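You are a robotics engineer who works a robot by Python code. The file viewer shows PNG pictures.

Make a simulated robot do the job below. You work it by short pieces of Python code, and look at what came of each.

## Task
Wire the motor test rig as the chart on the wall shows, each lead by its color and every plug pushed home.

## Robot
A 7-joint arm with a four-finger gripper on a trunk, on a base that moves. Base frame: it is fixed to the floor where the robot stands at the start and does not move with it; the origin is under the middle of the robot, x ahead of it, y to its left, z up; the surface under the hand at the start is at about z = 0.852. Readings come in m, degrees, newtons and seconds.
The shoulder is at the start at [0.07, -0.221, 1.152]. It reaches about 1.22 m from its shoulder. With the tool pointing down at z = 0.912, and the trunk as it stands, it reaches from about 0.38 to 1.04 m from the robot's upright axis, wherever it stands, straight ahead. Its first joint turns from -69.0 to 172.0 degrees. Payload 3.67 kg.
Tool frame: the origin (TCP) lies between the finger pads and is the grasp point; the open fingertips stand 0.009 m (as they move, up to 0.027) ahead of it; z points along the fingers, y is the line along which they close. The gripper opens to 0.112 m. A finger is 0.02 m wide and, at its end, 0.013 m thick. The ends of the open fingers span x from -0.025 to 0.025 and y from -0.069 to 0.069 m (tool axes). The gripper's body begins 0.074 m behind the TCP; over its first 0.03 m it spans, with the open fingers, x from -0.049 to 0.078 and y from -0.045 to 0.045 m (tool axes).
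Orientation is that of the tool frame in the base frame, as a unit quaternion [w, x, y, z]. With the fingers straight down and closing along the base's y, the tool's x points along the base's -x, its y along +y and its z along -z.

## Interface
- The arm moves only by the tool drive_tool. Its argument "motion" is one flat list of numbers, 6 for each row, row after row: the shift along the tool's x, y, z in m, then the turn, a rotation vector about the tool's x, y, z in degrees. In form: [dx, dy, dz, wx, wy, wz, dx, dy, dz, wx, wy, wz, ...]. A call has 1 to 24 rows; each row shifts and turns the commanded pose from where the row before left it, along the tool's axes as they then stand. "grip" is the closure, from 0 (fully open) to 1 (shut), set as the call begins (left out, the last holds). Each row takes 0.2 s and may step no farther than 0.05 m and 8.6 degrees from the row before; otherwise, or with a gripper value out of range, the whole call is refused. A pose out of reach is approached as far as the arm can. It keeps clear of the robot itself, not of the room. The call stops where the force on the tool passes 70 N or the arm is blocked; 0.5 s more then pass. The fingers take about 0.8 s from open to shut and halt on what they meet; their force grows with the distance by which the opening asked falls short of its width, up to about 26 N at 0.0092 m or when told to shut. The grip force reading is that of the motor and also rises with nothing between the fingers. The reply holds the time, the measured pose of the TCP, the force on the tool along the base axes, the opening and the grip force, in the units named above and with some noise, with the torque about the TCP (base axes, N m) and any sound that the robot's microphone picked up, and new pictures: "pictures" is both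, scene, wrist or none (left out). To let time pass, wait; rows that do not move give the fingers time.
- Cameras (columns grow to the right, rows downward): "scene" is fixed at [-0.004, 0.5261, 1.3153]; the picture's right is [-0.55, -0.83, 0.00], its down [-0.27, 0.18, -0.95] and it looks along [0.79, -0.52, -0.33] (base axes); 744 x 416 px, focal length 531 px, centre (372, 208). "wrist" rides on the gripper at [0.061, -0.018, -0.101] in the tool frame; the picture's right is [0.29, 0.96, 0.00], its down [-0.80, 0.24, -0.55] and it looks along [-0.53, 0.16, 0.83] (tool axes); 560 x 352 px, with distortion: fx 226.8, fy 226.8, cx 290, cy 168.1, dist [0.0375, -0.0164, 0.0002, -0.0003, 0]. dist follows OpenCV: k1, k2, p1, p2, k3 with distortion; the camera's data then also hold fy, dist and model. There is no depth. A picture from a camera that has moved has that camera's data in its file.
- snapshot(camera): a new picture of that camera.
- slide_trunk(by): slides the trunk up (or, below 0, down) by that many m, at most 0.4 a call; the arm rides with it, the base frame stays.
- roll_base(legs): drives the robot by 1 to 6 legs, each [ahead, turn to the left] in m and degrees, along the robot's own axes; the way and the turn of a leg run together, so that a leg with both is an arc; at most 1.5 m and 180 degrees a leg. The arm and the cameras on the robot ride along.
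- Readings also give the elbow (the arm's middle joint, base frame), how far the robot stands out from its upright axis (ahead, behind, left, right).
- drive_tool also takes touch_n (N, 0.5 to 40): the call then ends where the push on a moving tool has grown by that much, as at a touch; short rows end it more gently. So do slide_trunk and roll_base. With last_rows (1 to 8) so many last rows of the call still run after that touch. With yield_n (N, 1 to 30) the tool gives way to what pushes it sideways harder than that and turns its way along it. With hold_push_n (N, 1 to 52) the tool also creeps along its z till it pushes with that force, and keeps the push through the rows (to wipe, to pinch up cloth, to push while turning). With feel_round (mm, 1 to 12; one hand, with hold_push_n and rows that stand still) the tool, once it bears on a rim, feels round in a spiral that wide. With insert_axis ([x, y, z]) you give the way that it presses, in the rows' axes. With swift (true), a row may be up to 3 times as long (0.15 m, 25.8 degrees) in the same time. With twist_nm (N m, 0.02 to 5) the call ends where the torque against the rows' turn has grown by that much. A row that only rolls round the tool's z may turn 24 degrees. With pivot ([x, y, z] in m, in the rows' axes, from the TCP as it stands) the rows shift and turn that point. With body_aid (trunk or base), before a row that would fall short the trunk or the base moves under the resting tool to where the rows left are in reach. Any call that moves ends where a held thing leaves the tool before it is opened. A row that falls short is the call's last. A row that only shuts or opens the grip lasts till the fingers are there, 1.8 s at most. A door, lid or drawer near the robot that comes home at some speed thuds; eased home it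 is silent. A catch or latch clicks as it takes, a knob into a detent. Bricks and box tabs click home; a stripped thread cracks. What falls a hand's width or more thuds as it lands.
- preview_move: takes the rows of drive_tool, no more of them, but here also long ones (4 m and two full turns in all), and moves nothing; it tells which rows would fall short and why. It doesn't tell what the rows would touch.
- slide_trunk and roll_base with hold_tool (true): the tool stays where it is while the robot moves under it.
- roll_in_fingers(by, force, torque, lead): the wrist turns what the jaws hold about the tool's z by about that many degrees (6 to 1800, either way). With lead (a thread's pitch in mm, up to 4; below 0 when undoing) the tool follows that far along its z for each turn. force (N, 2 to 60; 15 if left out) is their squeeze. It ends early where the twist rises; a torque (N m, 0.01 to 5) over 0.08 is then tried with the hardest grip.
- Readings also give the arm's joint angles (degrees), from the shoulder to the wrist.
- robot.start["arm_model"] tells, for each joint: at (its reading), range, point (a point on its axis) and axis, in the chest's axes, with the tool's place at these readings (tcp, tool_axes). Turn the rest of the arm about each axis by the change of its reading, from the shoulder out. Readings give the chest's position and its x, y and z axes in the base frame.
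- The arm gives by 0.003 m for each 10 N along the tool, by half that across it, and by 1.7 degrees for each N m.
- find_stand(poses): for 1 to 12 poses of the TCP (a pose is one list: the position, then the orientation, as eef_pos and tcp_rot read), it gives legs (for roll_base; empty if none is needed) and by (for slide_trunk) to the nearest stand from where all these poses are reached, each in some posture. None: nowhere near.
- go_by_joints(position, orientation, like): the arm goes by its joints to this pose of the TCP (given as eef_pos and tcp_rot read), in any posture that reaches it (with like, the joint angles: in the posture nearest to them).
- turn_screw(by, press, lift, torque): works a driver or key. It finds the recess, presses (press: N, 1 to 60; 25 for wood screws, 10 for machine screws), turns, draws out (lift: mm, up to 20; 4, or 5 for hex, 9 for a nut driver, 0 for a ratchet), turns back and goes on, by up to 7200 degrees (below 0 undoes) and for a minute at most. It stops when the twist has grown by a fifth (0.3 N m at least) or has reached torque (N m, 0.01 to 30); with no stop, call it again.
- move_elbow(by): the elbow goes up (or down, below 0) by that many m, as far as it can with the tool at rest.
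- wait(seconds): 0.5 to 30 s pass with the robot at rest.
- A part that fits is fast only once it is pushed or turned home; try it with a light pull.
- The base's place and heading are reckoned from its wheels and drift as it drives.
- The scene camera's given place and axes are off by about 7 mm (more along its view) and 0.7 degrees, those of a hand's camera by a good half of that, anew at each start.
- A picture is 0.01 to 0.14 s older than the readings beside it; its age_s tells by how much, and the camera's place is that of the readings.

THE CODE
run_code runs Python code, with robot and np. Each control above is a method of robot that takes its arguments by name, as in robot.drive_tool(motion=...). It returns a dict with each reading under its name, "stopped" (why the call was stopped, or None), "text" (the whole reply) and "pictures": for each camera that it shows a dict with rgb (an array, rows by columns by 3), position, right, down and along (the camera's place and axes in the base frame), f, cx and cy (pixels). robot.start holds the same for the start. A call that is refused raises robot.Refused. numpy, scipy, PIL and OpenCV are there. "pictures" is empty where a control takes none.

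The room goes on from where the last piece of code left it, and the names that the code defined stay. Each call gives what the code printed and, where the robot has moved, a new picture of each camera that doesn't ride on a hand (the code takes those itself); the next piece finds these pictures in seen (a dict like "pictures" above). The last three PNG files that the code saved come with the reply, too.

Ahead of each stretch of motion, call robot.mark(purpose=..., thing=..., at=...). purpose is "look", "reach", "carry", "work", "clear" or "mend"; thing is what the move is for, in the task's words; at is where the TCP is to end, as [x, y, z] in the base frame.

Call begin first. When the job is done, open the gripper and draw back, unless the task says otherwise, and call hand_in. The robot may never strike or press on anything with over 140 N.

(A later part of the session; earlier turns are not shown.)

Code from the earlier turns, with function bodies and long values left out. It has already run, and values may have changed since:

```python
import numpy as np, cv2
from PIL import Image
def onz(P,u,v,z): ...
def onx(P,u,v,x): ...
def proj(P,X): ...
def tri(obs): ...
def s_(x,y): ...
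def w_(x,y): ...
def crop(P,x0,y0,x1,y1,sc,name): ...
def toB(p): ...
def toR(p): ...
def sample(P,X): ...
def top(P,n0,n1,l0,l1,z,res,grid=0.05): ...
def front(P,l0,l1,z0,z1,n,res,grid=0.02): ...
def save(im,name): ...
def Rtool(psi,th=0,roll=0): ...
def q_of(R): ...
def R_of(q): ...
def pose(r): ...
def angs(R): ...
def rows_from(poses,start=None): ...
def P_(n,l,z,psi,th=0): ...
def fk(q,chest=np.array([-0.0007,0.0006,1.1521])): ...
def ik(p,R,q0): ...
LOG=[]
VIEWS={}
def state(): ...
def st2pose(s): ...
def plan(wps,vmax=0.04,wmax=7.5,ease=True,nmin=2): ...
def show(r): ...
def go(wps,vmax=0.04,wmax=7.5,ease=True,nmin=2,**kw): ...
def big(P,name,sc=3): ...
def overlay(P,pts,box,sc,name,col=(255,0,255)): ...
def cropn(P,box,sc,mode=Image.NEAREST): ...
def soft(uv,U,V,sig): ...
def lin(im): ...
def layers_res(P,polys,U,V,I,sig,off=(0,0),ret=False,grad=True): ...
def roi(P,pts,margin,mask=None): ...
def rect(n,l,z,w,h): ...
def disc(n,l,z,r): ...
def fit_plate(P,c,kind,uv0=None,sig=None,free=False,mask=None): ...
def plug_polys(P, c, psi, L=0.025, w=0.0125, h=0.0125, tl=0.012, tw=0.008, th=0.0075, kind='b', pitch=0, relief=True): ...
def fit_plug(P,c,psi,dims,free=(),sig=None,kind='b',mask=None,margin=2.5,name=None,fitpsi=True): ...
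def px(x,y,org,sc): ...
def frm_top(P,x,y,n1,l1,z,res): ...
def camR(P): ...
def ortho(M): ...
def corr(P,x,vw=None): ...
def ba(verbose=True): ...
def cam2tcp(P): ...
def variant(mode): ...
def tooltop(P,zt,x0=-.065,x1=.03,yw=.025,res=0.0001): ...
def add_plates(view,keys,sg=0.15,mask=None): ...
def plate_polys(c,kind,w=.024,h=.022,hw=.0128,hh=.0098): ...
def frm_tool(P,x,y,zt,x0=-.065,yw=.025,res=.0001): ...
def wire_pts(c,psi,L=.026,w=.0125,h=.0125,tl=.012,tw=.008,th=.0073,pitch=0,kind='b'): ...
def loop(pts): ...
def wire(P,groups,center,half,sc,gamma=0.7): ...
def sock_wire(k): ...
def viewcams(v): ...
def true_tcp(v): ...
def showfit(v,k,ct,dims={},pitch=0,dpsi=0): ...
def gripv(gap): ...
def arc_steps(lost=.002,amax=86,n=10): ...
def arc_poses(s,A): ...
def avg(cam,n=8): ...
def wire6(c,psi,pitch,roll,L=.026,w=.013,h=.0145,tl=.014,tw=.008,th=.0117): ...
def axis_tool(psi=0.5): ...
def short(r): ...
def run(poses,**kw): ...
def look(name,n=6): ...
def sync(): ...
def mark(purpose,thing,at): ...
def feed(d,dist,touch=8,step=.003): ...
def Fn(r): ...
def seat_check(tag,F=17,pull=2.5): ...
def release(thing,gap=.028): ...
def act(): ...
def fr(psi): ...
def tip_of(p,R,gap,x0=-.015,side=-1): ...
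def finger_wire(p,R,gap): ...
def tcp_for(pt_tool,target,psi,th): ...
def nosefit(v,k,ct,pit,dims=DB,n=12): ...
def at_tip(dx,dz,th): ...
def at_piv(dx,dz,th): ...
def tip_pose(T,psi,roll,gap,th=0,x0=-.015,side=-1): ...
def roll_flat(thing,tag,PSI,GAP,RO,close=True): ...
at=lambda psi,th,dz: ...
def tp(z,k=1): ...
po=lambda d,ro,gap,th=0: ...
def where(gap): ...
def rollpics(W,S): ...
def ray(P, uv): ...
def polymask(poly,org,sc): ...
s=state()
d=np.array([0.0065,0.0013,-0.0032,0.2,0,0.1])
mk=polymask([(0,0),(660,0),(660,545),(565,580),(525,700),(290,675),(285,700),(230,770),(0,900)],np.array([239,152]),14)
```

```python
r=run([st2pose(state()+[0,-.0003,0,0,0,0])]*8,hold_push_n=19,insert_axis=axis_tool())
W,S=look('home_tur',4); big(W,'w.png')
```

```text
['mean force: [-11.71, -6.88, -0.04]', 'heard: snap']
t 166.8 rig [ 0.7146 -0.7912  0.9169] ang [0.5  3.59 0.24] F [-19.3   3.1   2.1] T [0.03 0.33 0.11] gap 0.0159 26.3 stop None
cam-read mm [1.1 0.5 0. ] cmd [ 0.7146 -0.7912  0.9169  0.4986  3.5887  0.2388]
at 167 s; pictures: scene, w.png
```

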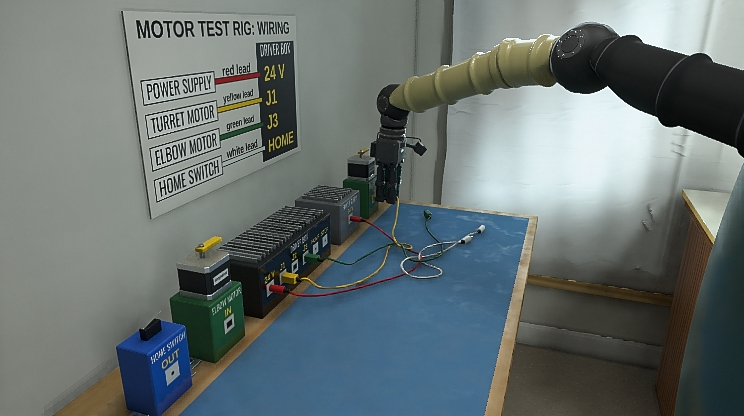

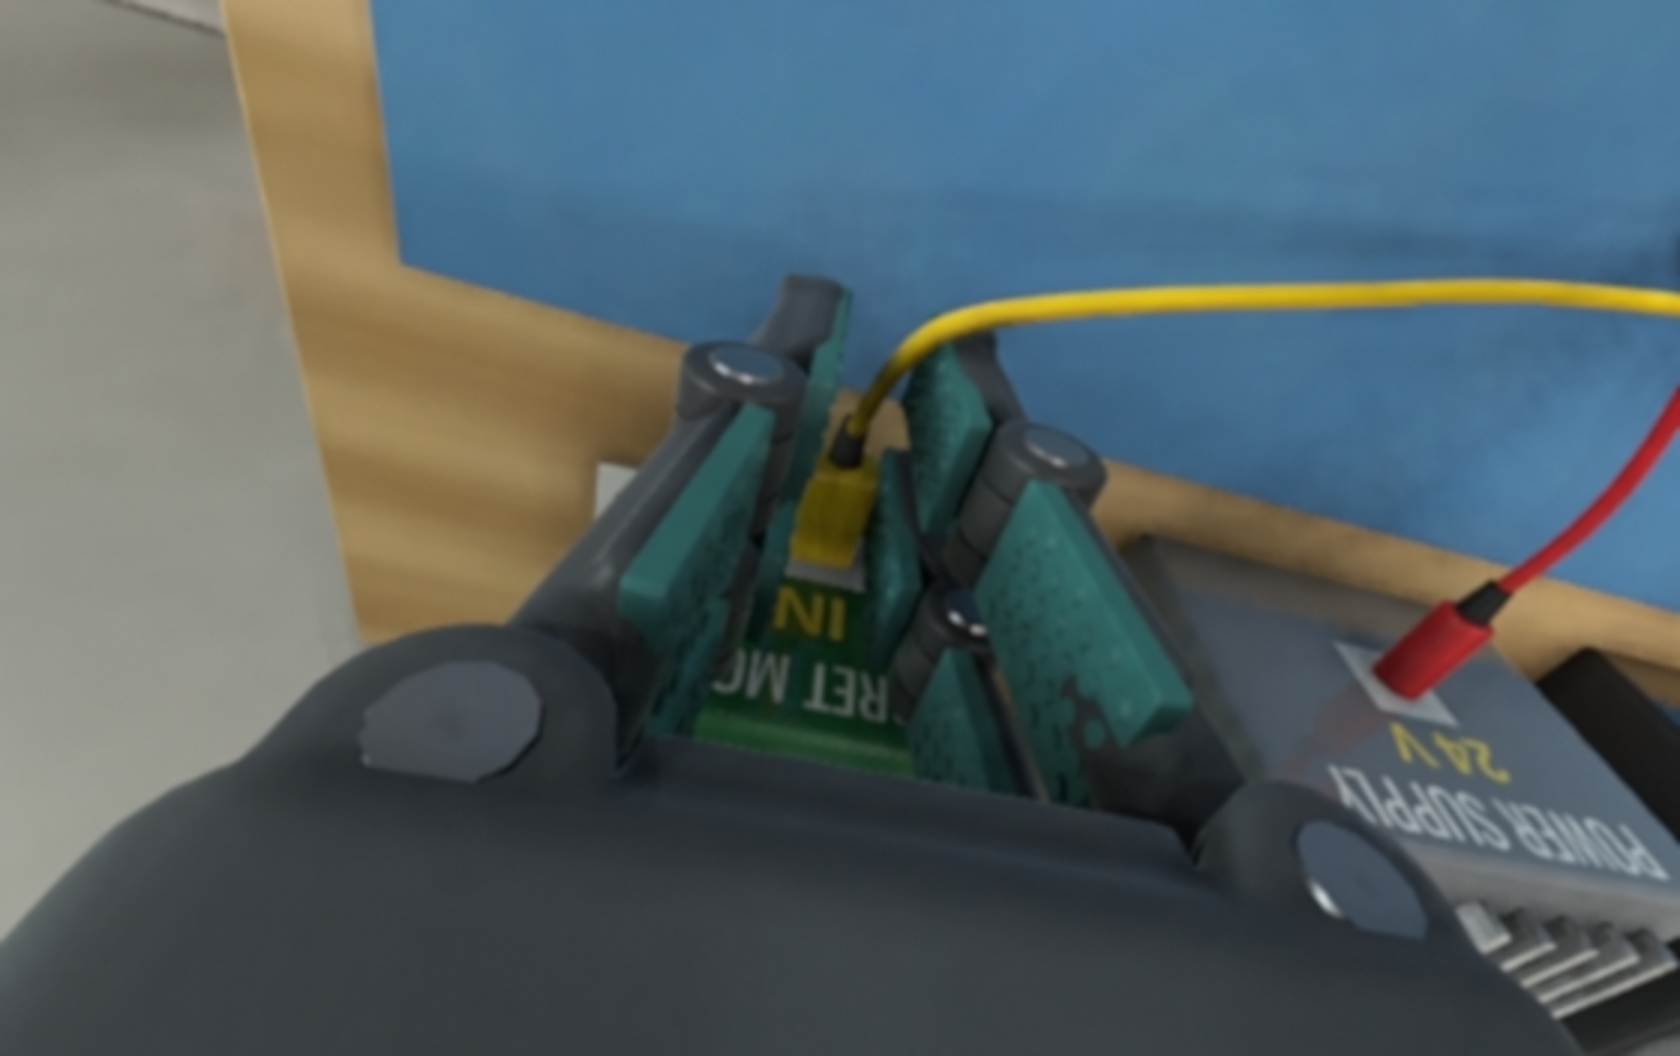

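```python
seat_check('tur',F=19,pull=3)
p0=toR(VIEWS['push_tur'][0]['tcp'][0]); p1=toR(VIEWS['pull_tur'][0]['tcp'][0]); Fp=toR(LOG[-1]['ft_force'])[0]; print((p1-p0)*1000,Fp)
```

```text
cam-read mm [1.1 0.5 0. ] cmd [ 0.7146 -0.7912  0.9169  0.4986  3.5887  0.2388]
[]
t 167.6 rig [ 0.7142 -0.7908  0.9164] ang [ 0.27  4.28 -0.23] F [ 1.9 -1.9  0.5] T [-0.05 -0.08 -0.15] gap 0.0159 26.2 stop None
cam-read mm [-0.  -0.2  1.2] cmd [ 0.7066 -0.7908  0.9169  0.4986  3.5887  0.2388]
[-0.3401  0.3799 -0.5   ] 1.9206736063083198
at 168 s; pictures: scene, a.png
```

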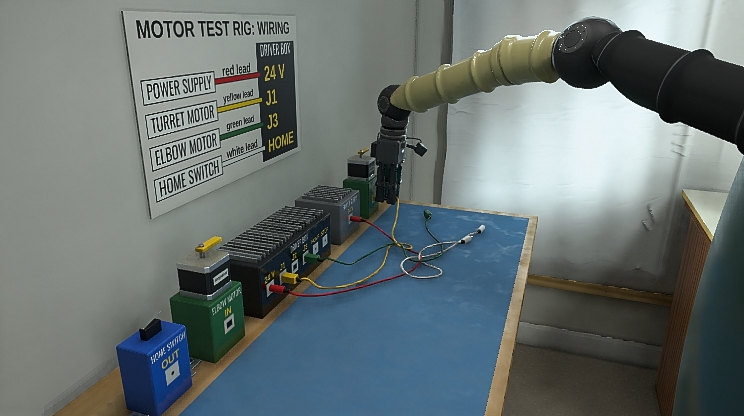

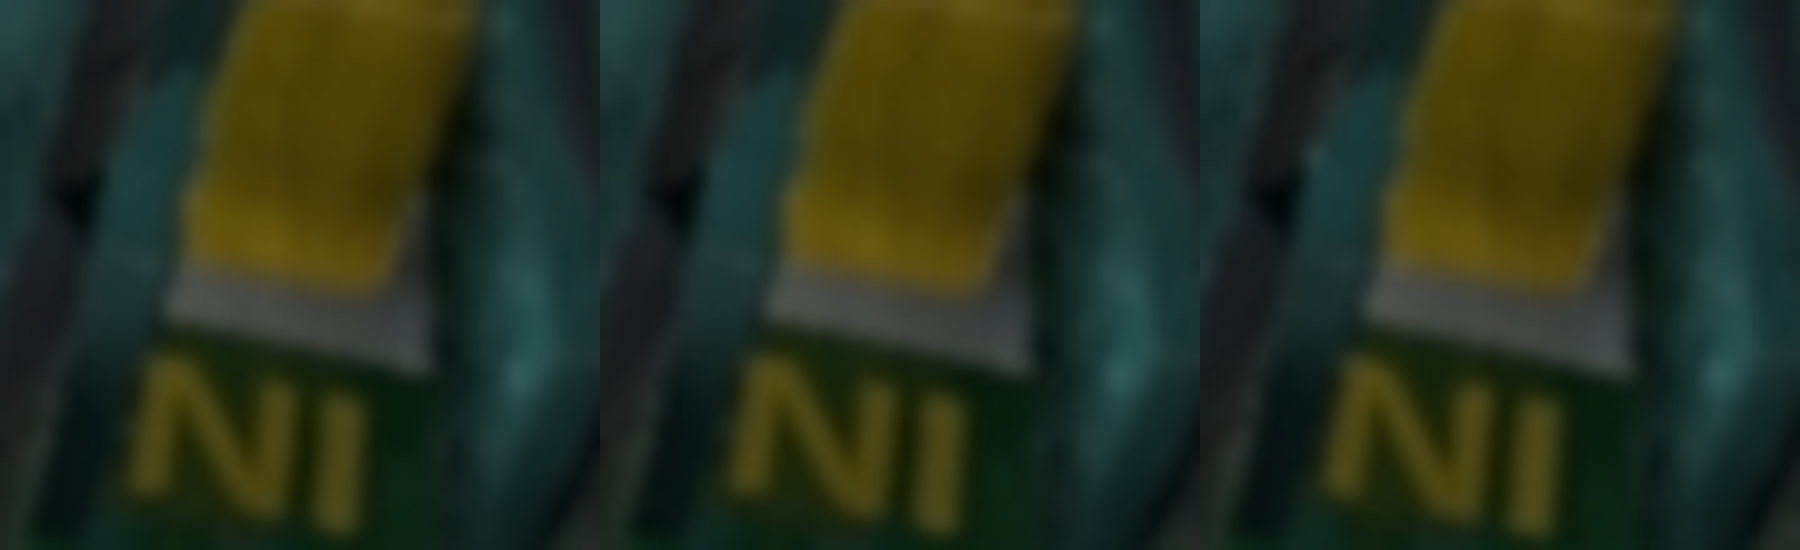

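```python
sync(); s=state(); mark('clear','yellow plug in the turret motor',s[:3]+[-.007,0,.032])
run([st2pose(s+[0,0,.0003,0,0,0]),st2pose(s+[-.0005,0,.008,0,0,0]),st2pose(s+[-.003,0,.022,0,0,0]),st2pose(s+[-.007,0,.032,0,0,0])],grip=gripv(.028))
W,S=look('aftertur',12)
save(top(S,0.33,0.80,-0.92,-0.2,0.857,0.0004),'a.png'); big(W,'w.png')
save(cropn(S,(365,200,495,300),13,Image.BICUBIC),'b.png')
```

```text
[]
t 169.2 rig [ 0.7063 -0.7902  0.9494] ang [ 0.85  4.2  -0.1 ] F [-0.2  0.4  0. ] T [0.01 0.03 0.  ] gap 0.0277 0.0 stop None
cam-read mm [-0.2 -0.1 -0.1] cmd [ 0.7072 -0.7908  0.9484  0.2653  4.2779 -0.2268]
at 169 s; pictures: scene, a.png, w.png, b.png
```

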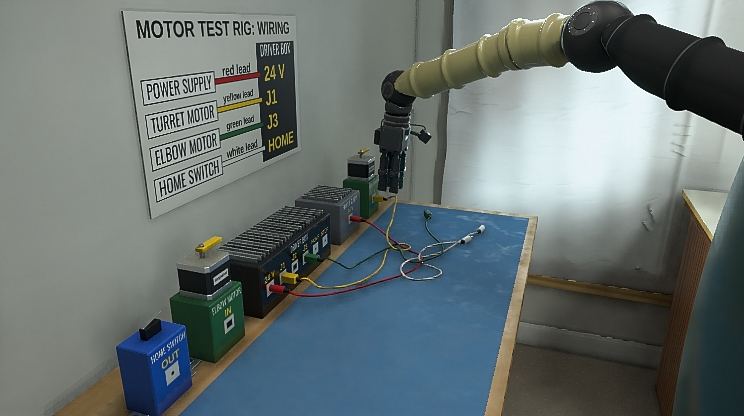

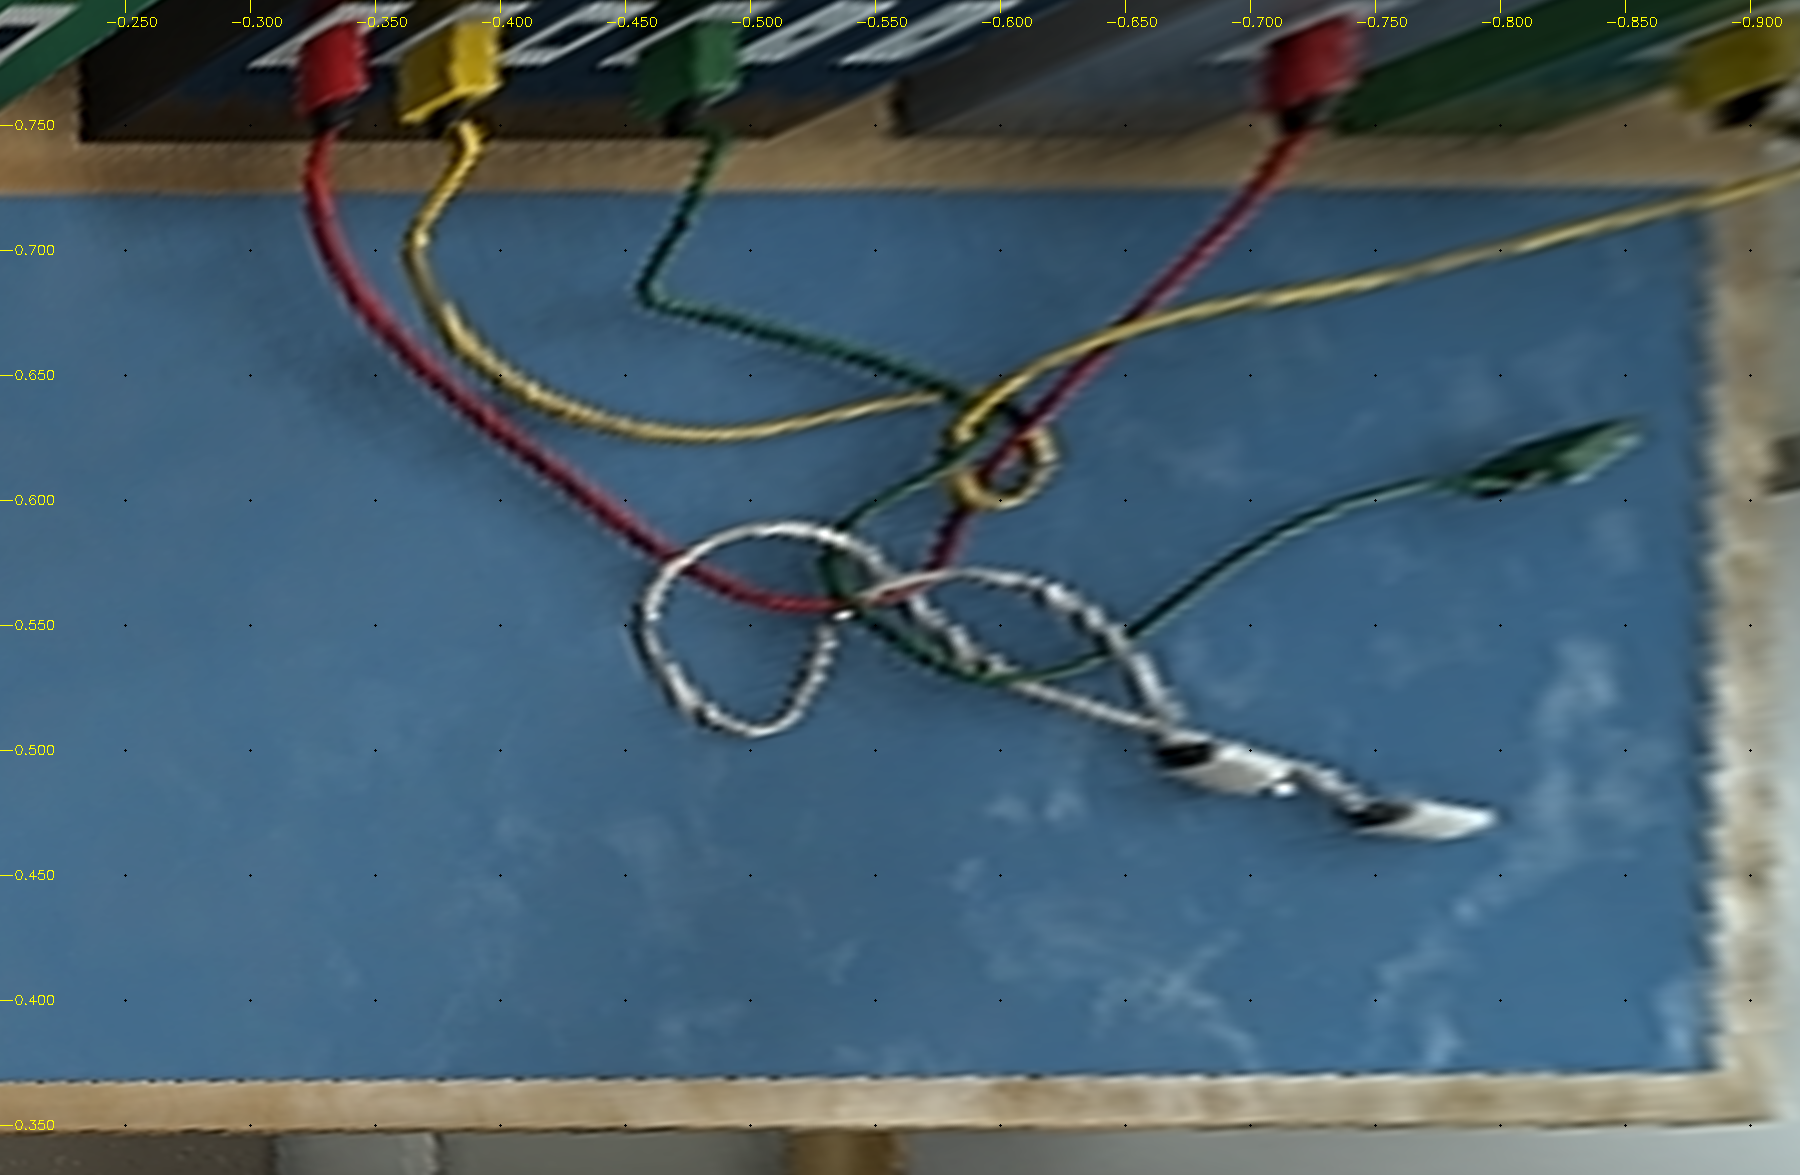

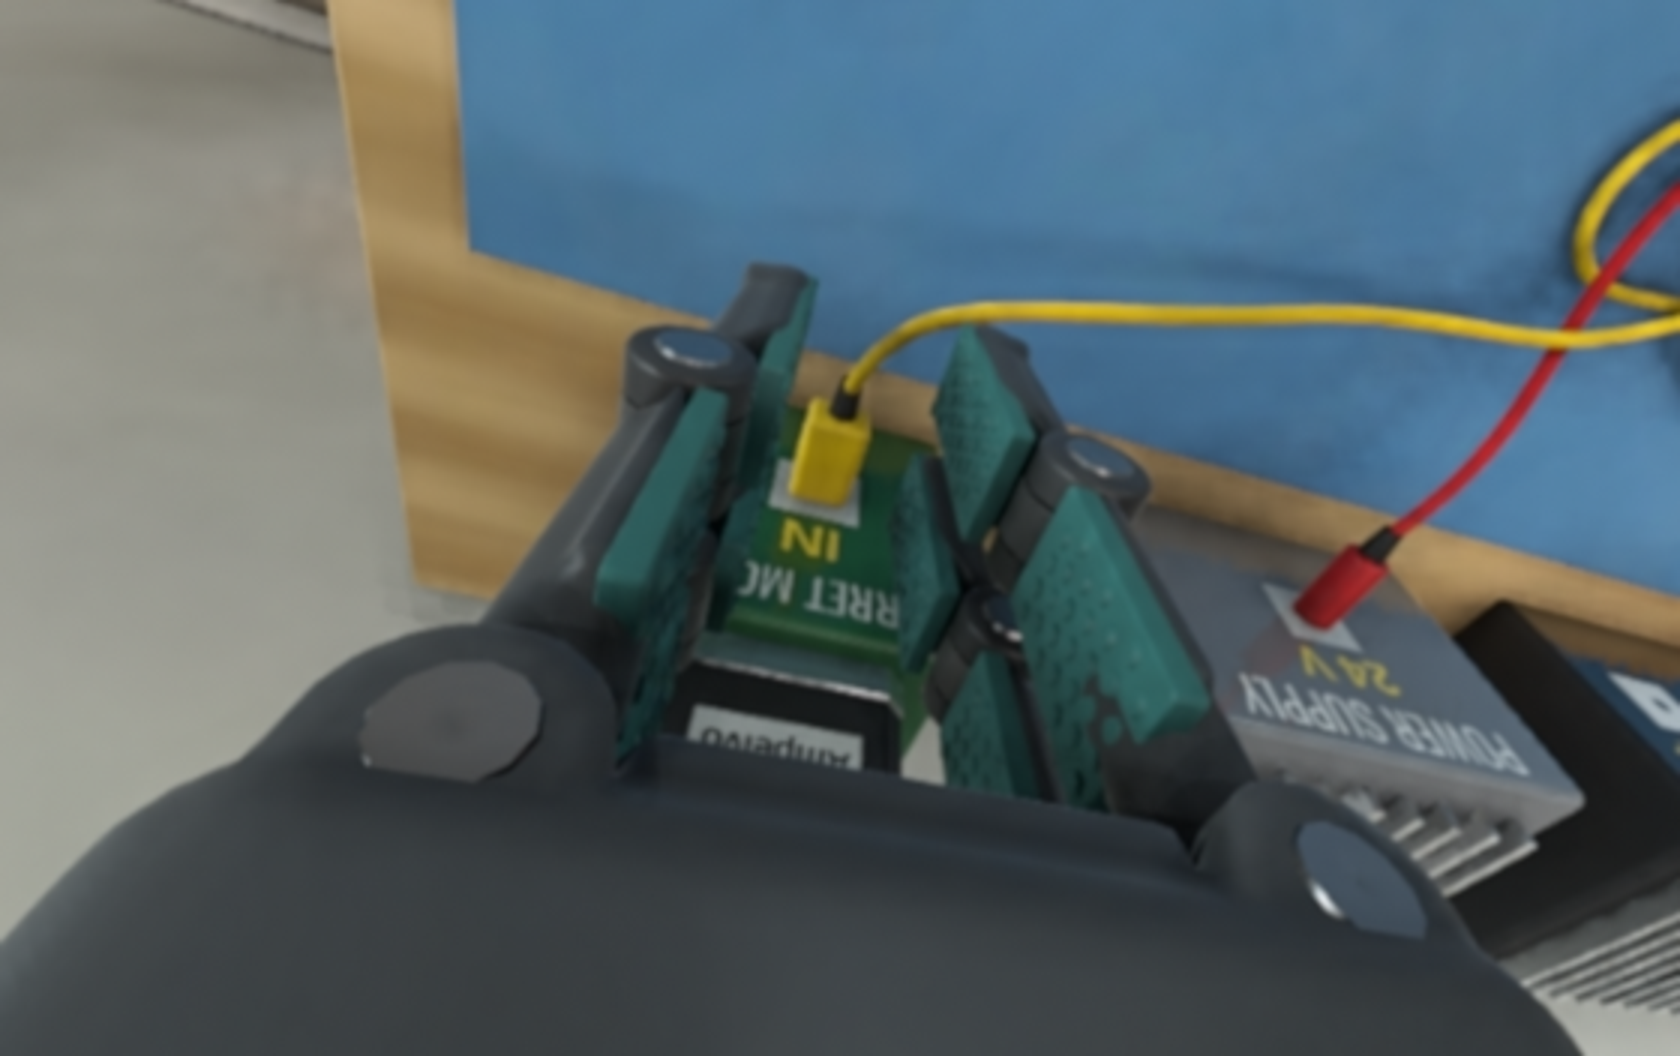

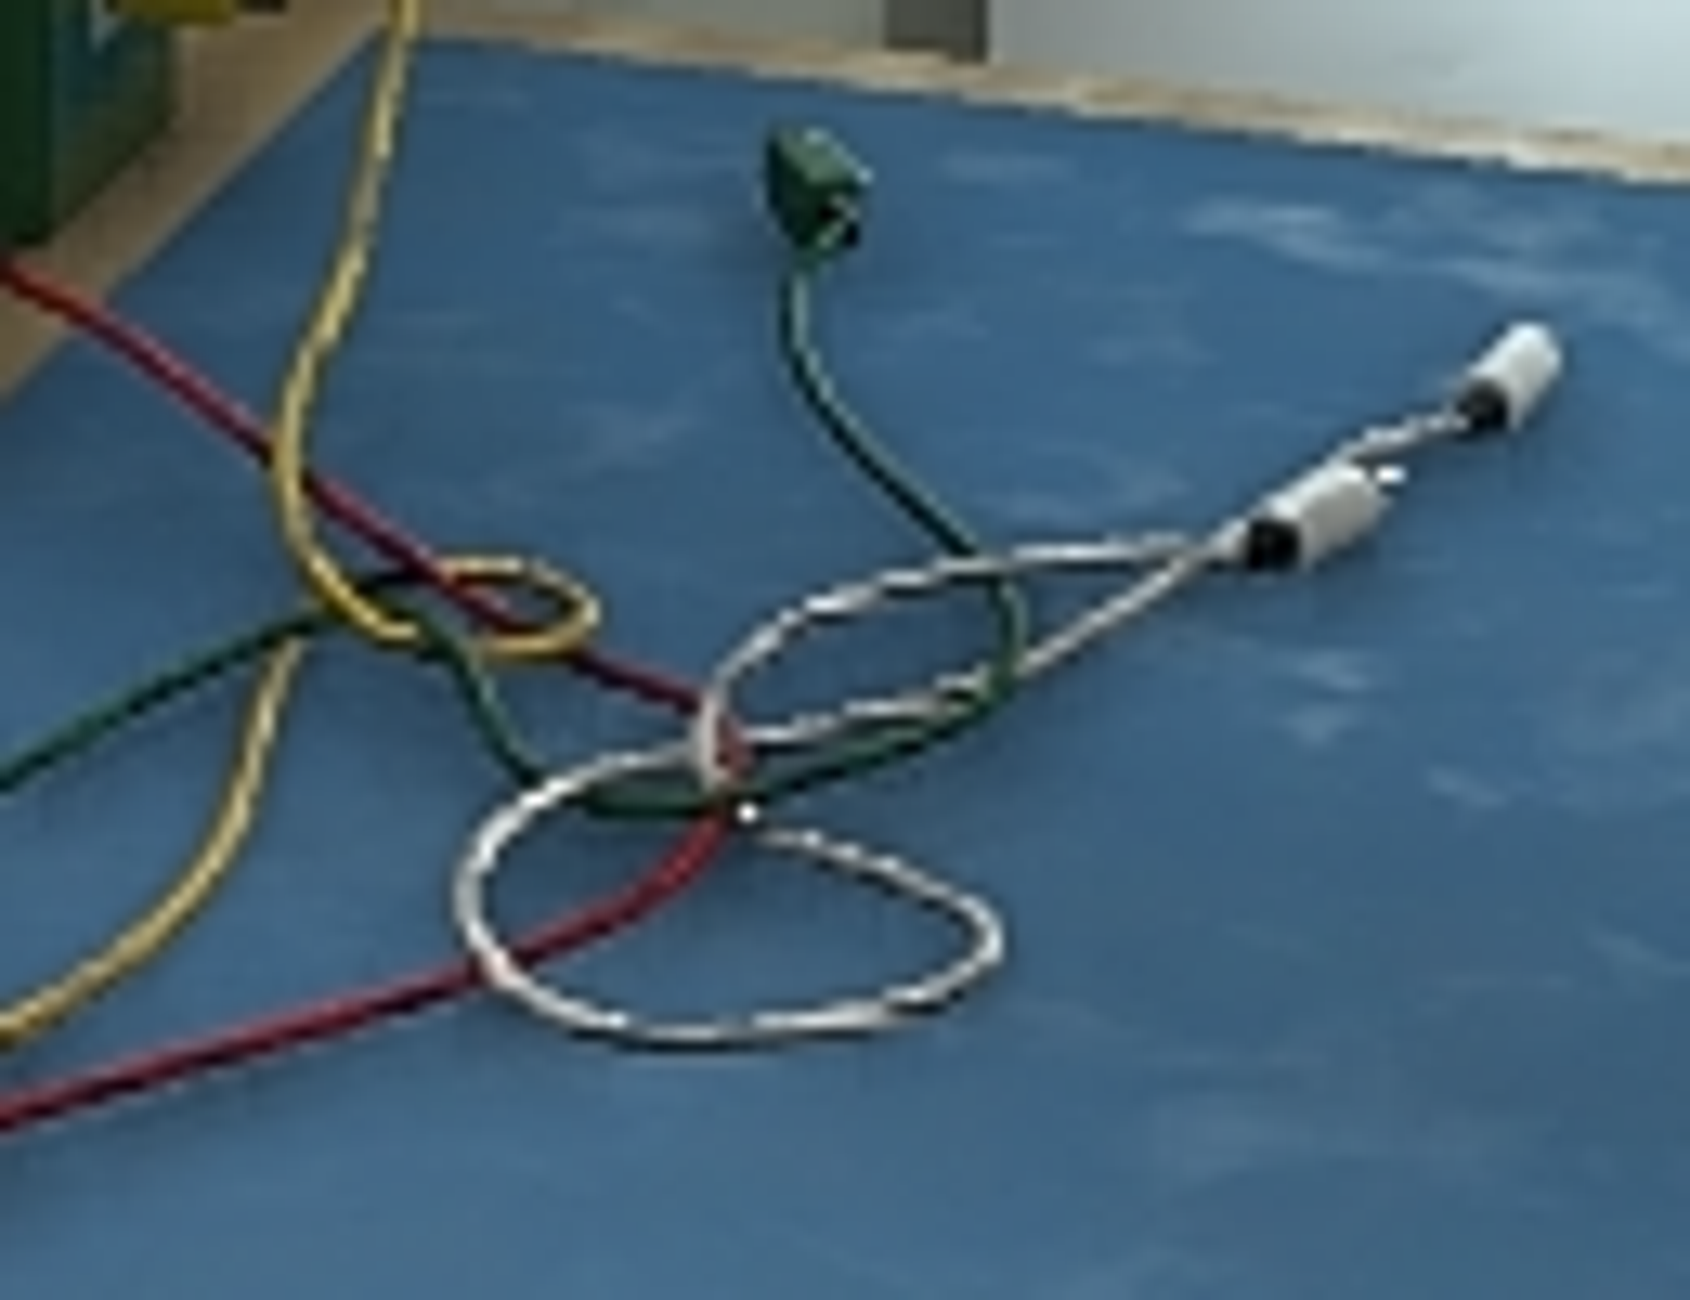

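```python
save(top(S,0.44,0.56,-0.82,-0.62,0.8585,0.00014,0.01),'a.png')
DW=dict(L=.024,w=.012,h=.012,tl=.014,tw=.0035,th=.0035,kind='r')
cA=np.array([0.487,-0.702,0.8584]); cB=np.array([0.470,-0.780,0.8584])
save(wire(S,[(wire_pts(cA,-108,**DW),(255,0,255)),(wire_pts(cB,-95,**DW),(255,0,255))],(cA+cB)/2,20,22,gamma=1),'b.png')
```

```text
crop origin 456 211 scale 22
at 169 s; pictures: a.png, b.png
```

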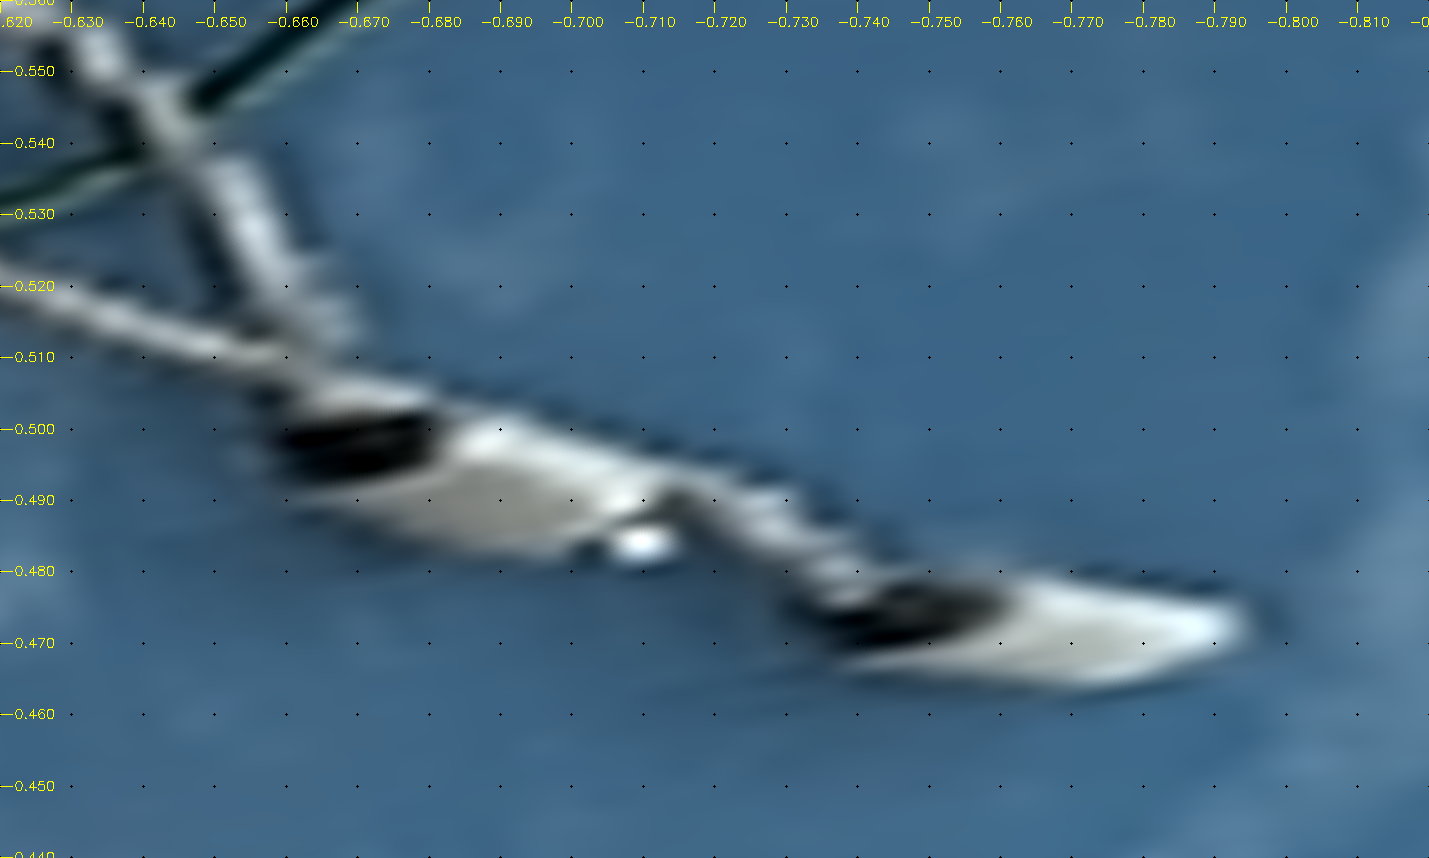

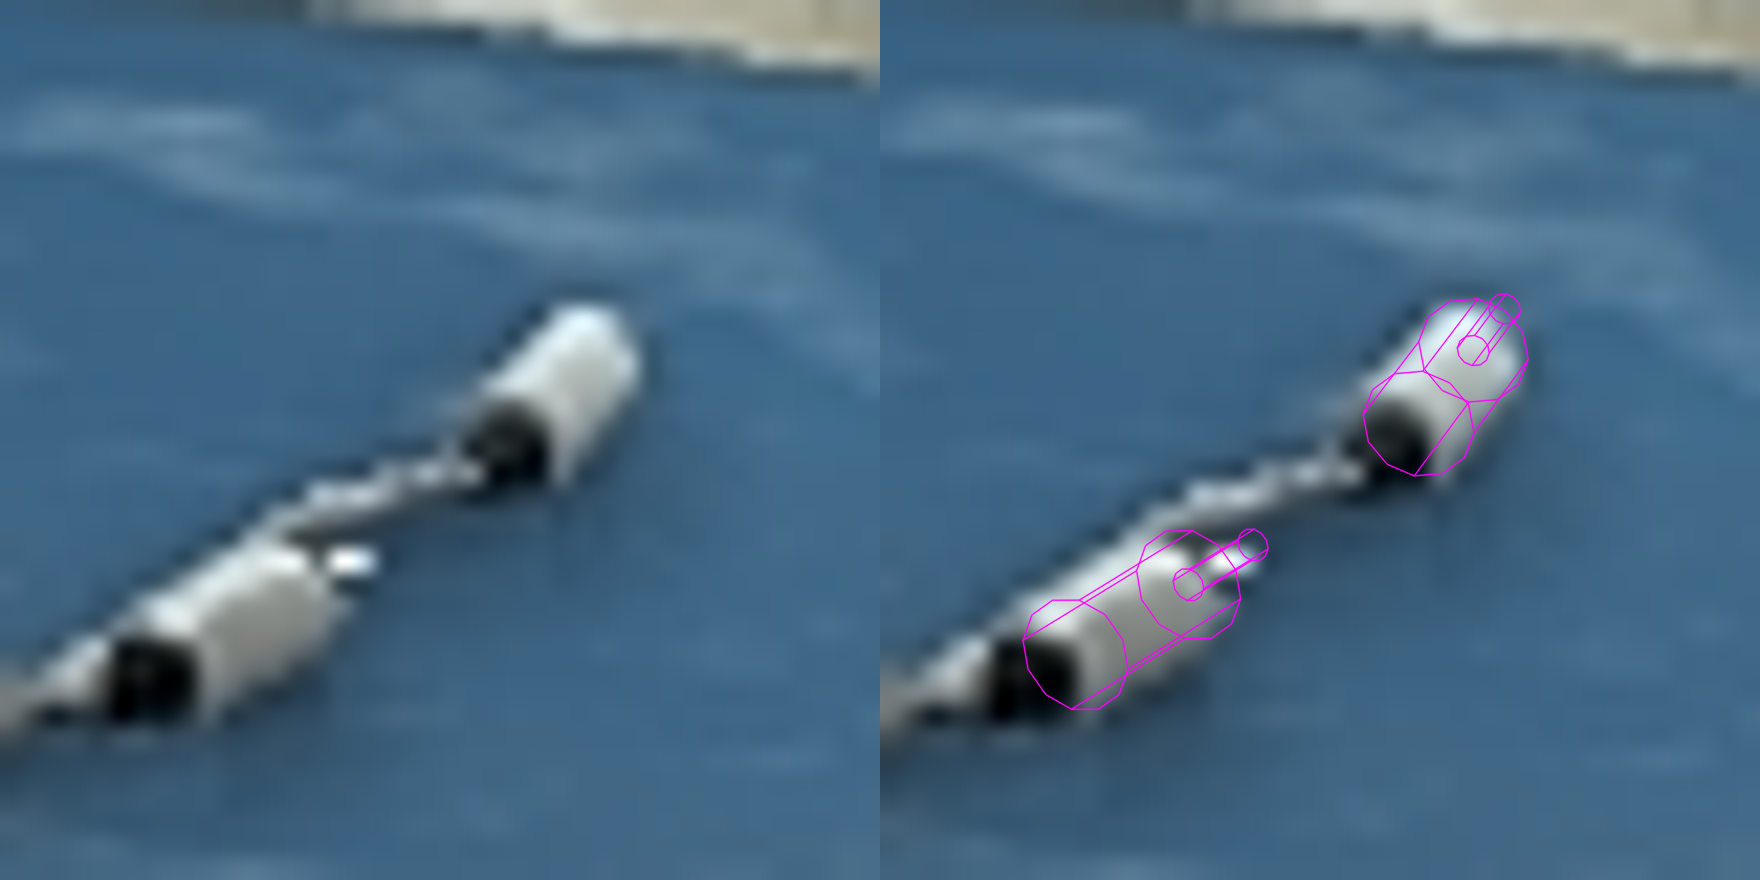

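```python
import inspect
W,S=look('s2',8)
big(S,'s.png',2)
save(top(S,0.33,0.80,-0.95,0.05,0.857,0.0006),'t.png')
save(top(S,0.40,0.68,-0.92,-0.60,0.858,0.0003),'u.png')
```

```text
cam-read mm [-0.2 -0.1 -0.1] cmd [ 0.7072 -0.7908  0.9484  0.2653  4.2779 -0.2268]
at 169 s; pictures: s.png, t.png, u.png
```

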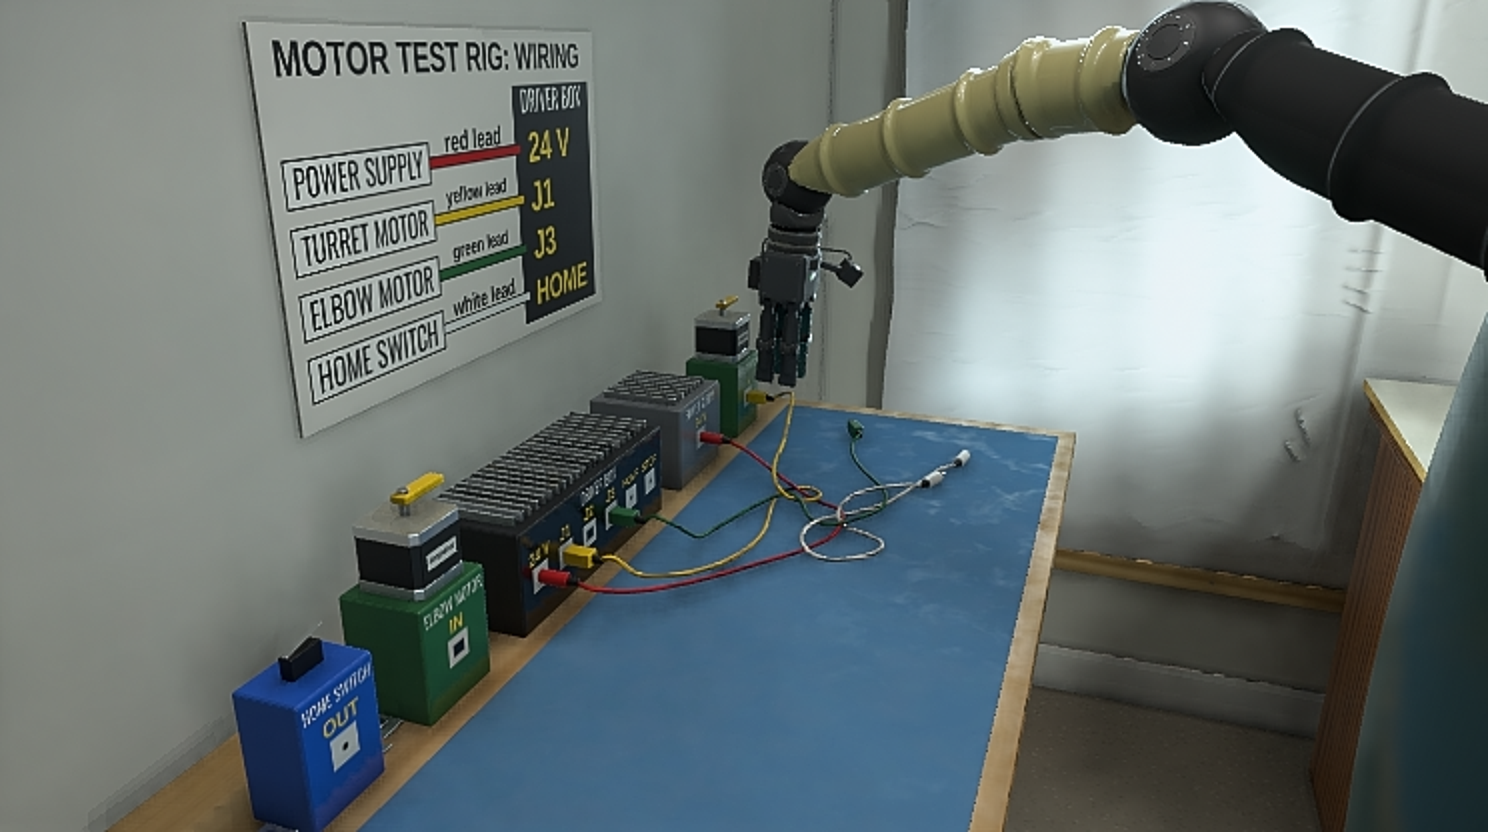

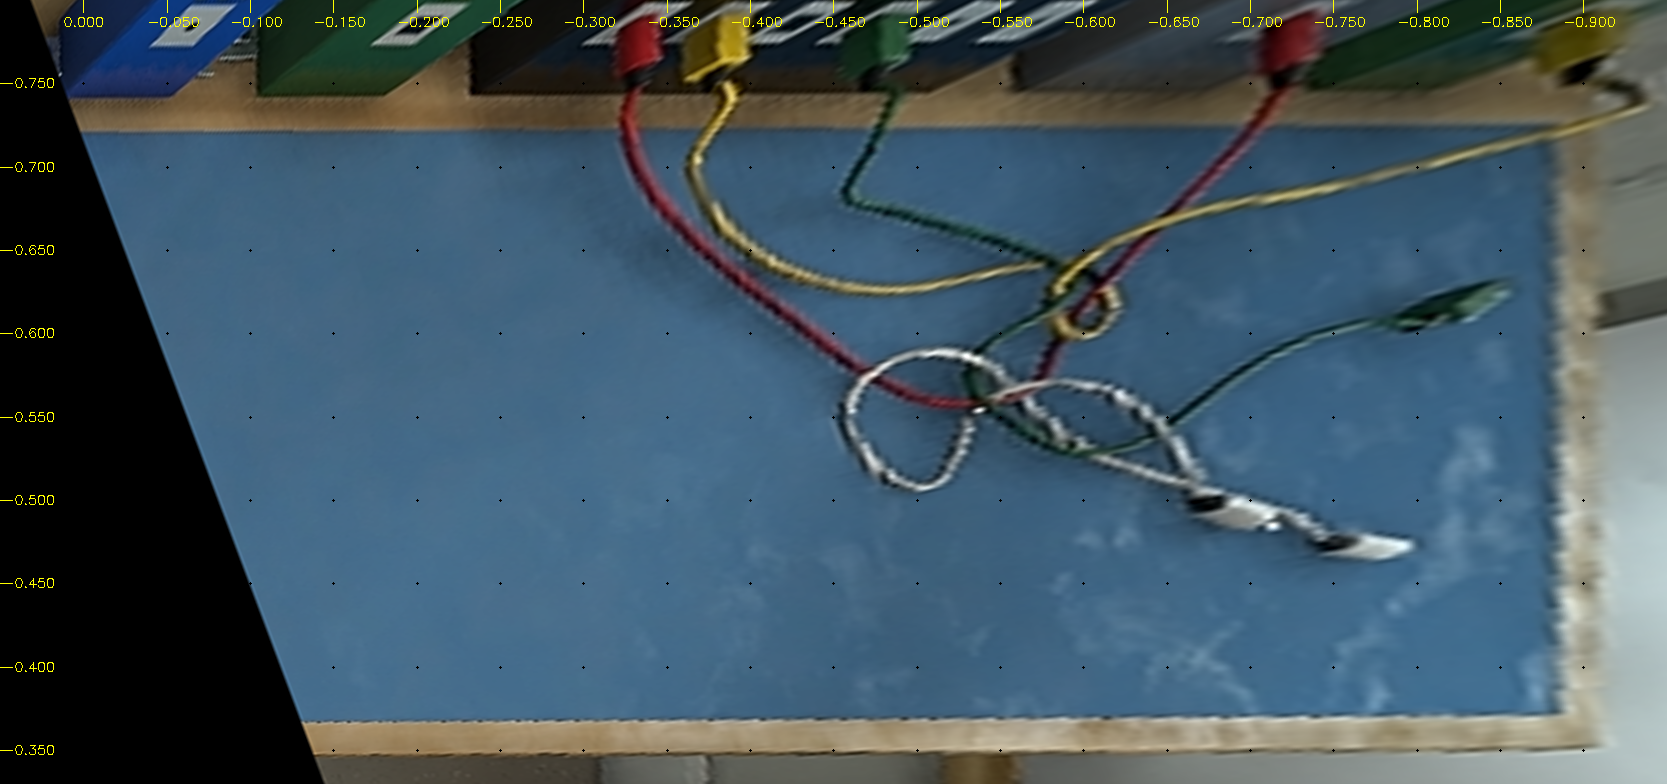

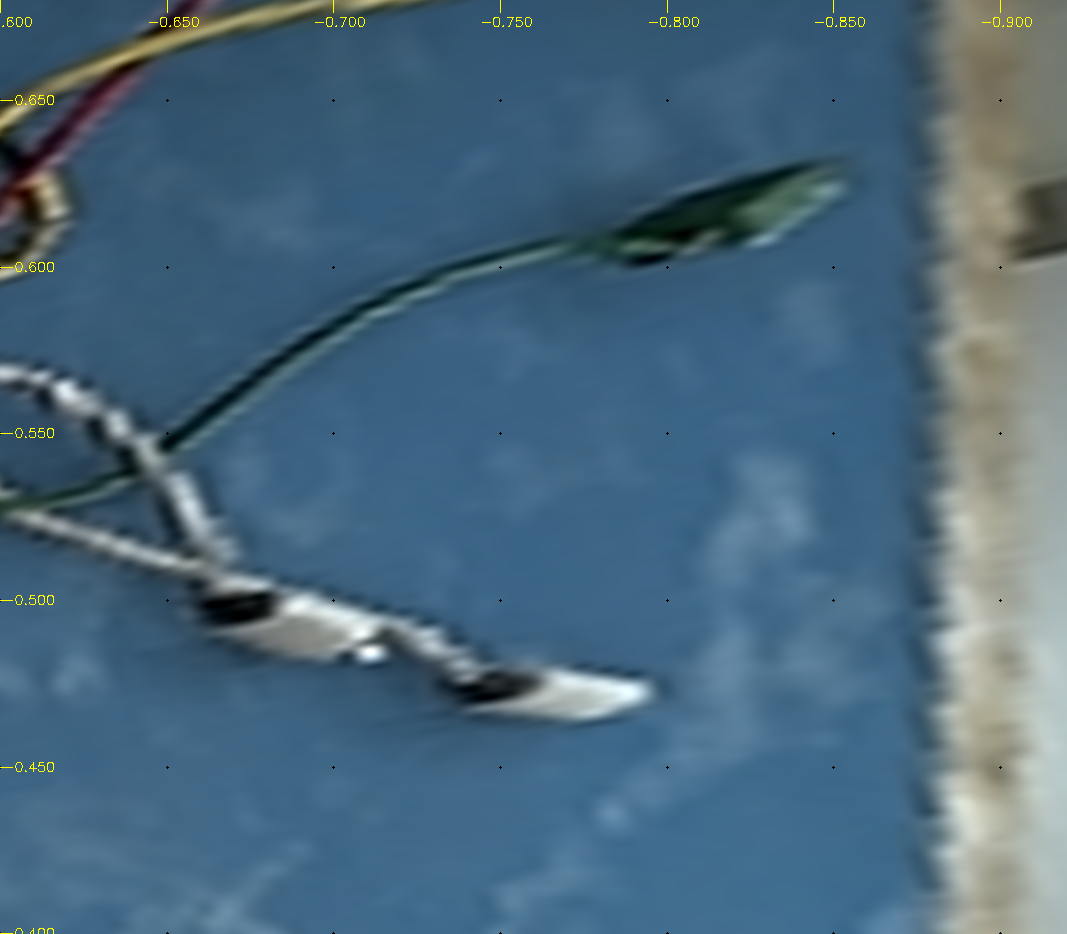

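```python
big(W,'w.png',3)
PSI=-108
f,rt=fr(PSI)
front=np.array([0.4885,-0.697,0.8584])
hov=front-0.033*f; hov[2]=0.920
print(hov)
wps=[[0.695,-0.789,0.968,-4,3,0],[0.60,-0.735,0.975,-55,0,0],[*(hov+[0.008,-0.004,0.018]),PSI+6,0,0],[*hov,PSI,0,0]]
ps=plan(wps,0.04,7.5); print(len(ps))
r=robot.preview_move(motion=rows_from(ps)); print(r['text'])
print(LOG[-1]['text'])
```

```text
[ 0.4987 -0.6656  0.92  ]
16
every row is in reach
time_s: 169.2
eef_pos: [1.0391, -0.2087, 0.9494]
tcp_rot: [0.035, -0.323, 0.946, 0.011]
ft_force: [-0.4, 0.2, 0.0]
wrist_torque: [-0.01, 0.03, 0.0]
finger_gap: 0.0277
grasp_force: 0.0
joint angles: [110.2, 8.9, 24.8, 43.8, -25.9, -66.8, -27.8]
elbow: [0.5616, -0.2881, 1.2983]
joints allow a turn about the tool's z of: [220.0, -150.0]
trunk travel left (down, up): [-0.6, 0.24]
robot x, y, heading: [-0.0024, -0.0016, 0.2]
stands out: [1.082, 0.28, 0.3, 0.371]
chest position: [-0.0001, -0.0008, 1.1516]
chest axes: [[1.0, 0.0, -0.0005], [0.0, 1.0, 0.0003], [0.0005, -0.0003, 1.0]]
at 169 s; pictures: scene, w.png
```

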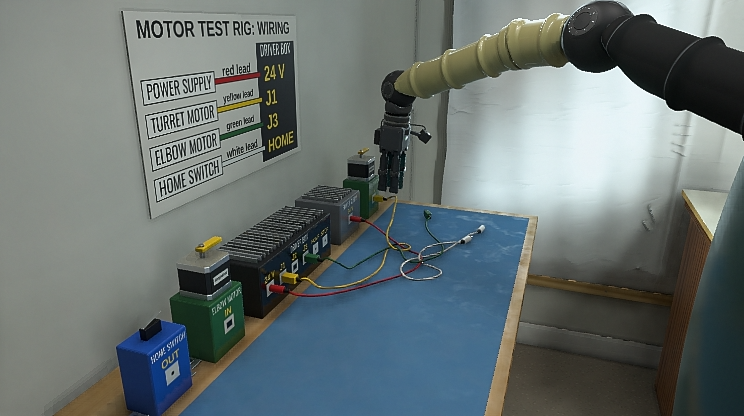

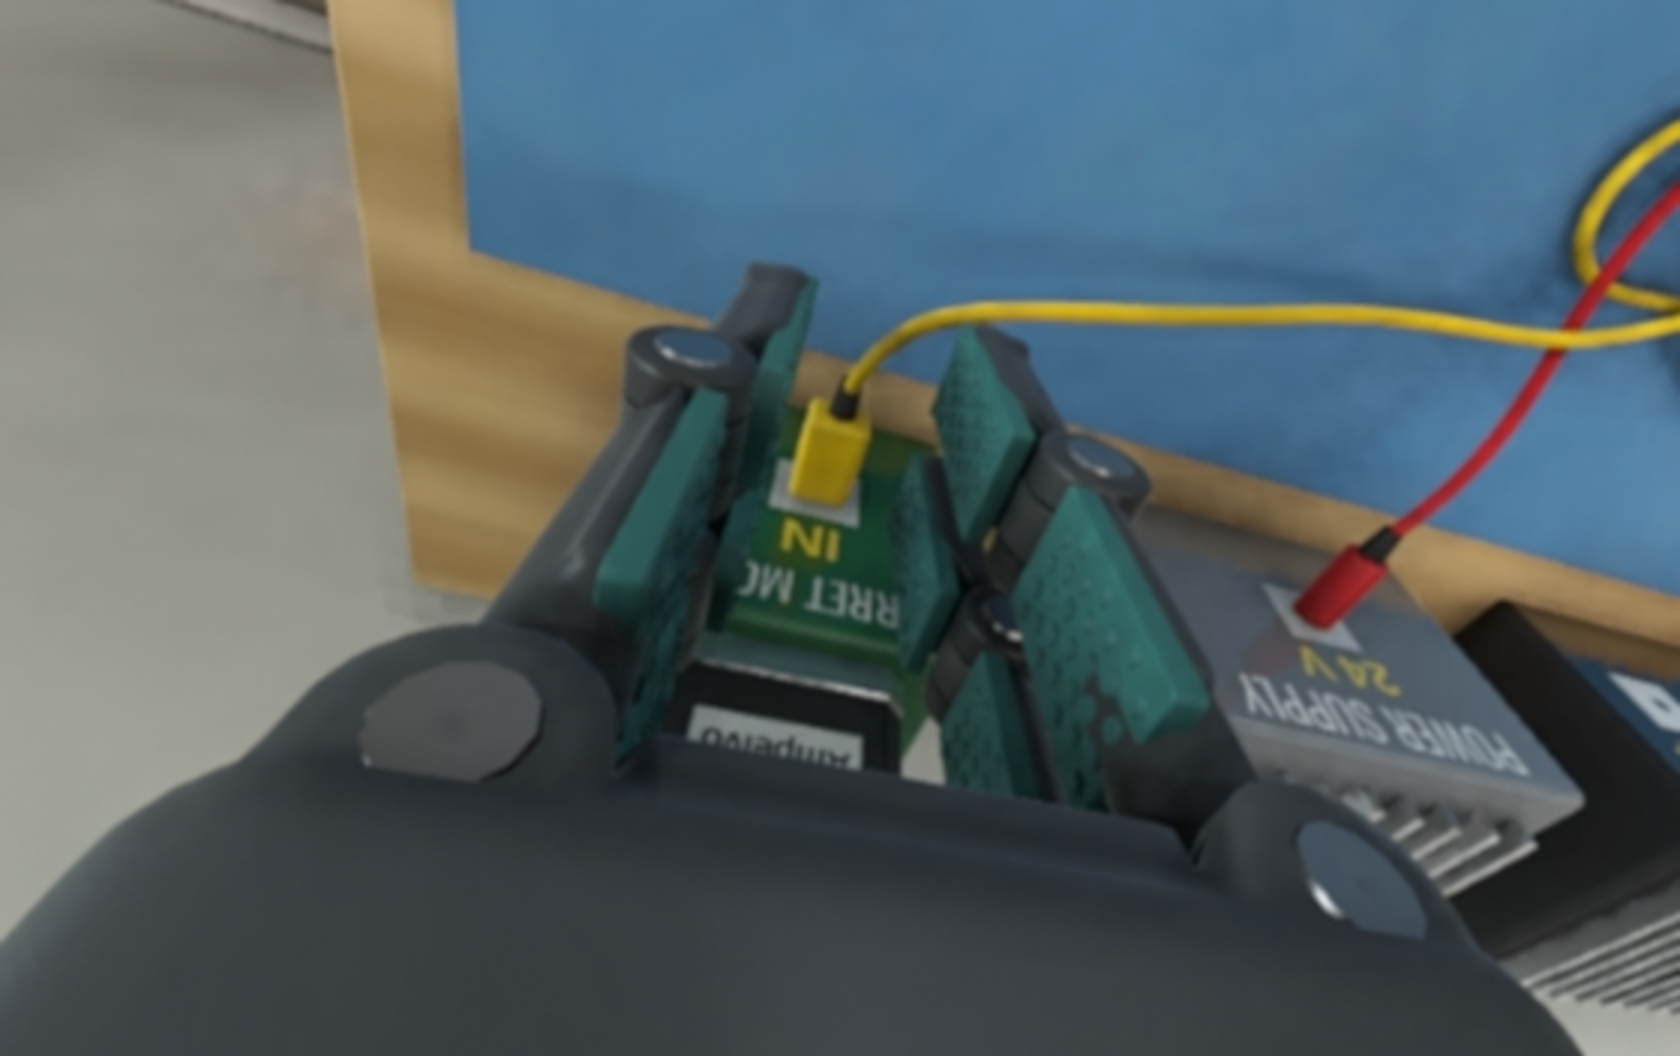

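```python
mark('reach','white lead plug',[hov[0],hov[1],0.882])
r=run(ps)
W,S=look('pre_wA')
big(W,'w.png',3)
save(top(W,0.42,0.60,-0.82,-0.58,0.858,0.0002,0.02),'t.png')
save(tooltop(W,W['tcp'][0][2]-0.8584,x0=-.075,x1=.035,yw=.035),'u.png')
```

```text
[]
t 173.0 rig [ 0.4977 -0.665   0.9209] ang [-107.63   -0.44   -0.17] F [-0.5 -0.2 -0.4] T [-0.02  0.    0.02] gap 0.0277 0.0 stop None
cam-read mm [0.1 0.1 1.6] cmd [   0.4987   -0.6656    0.92   -108.        0.        0.    ]
at 173 s; pictures: scene, w.png, t.png, u.png
```

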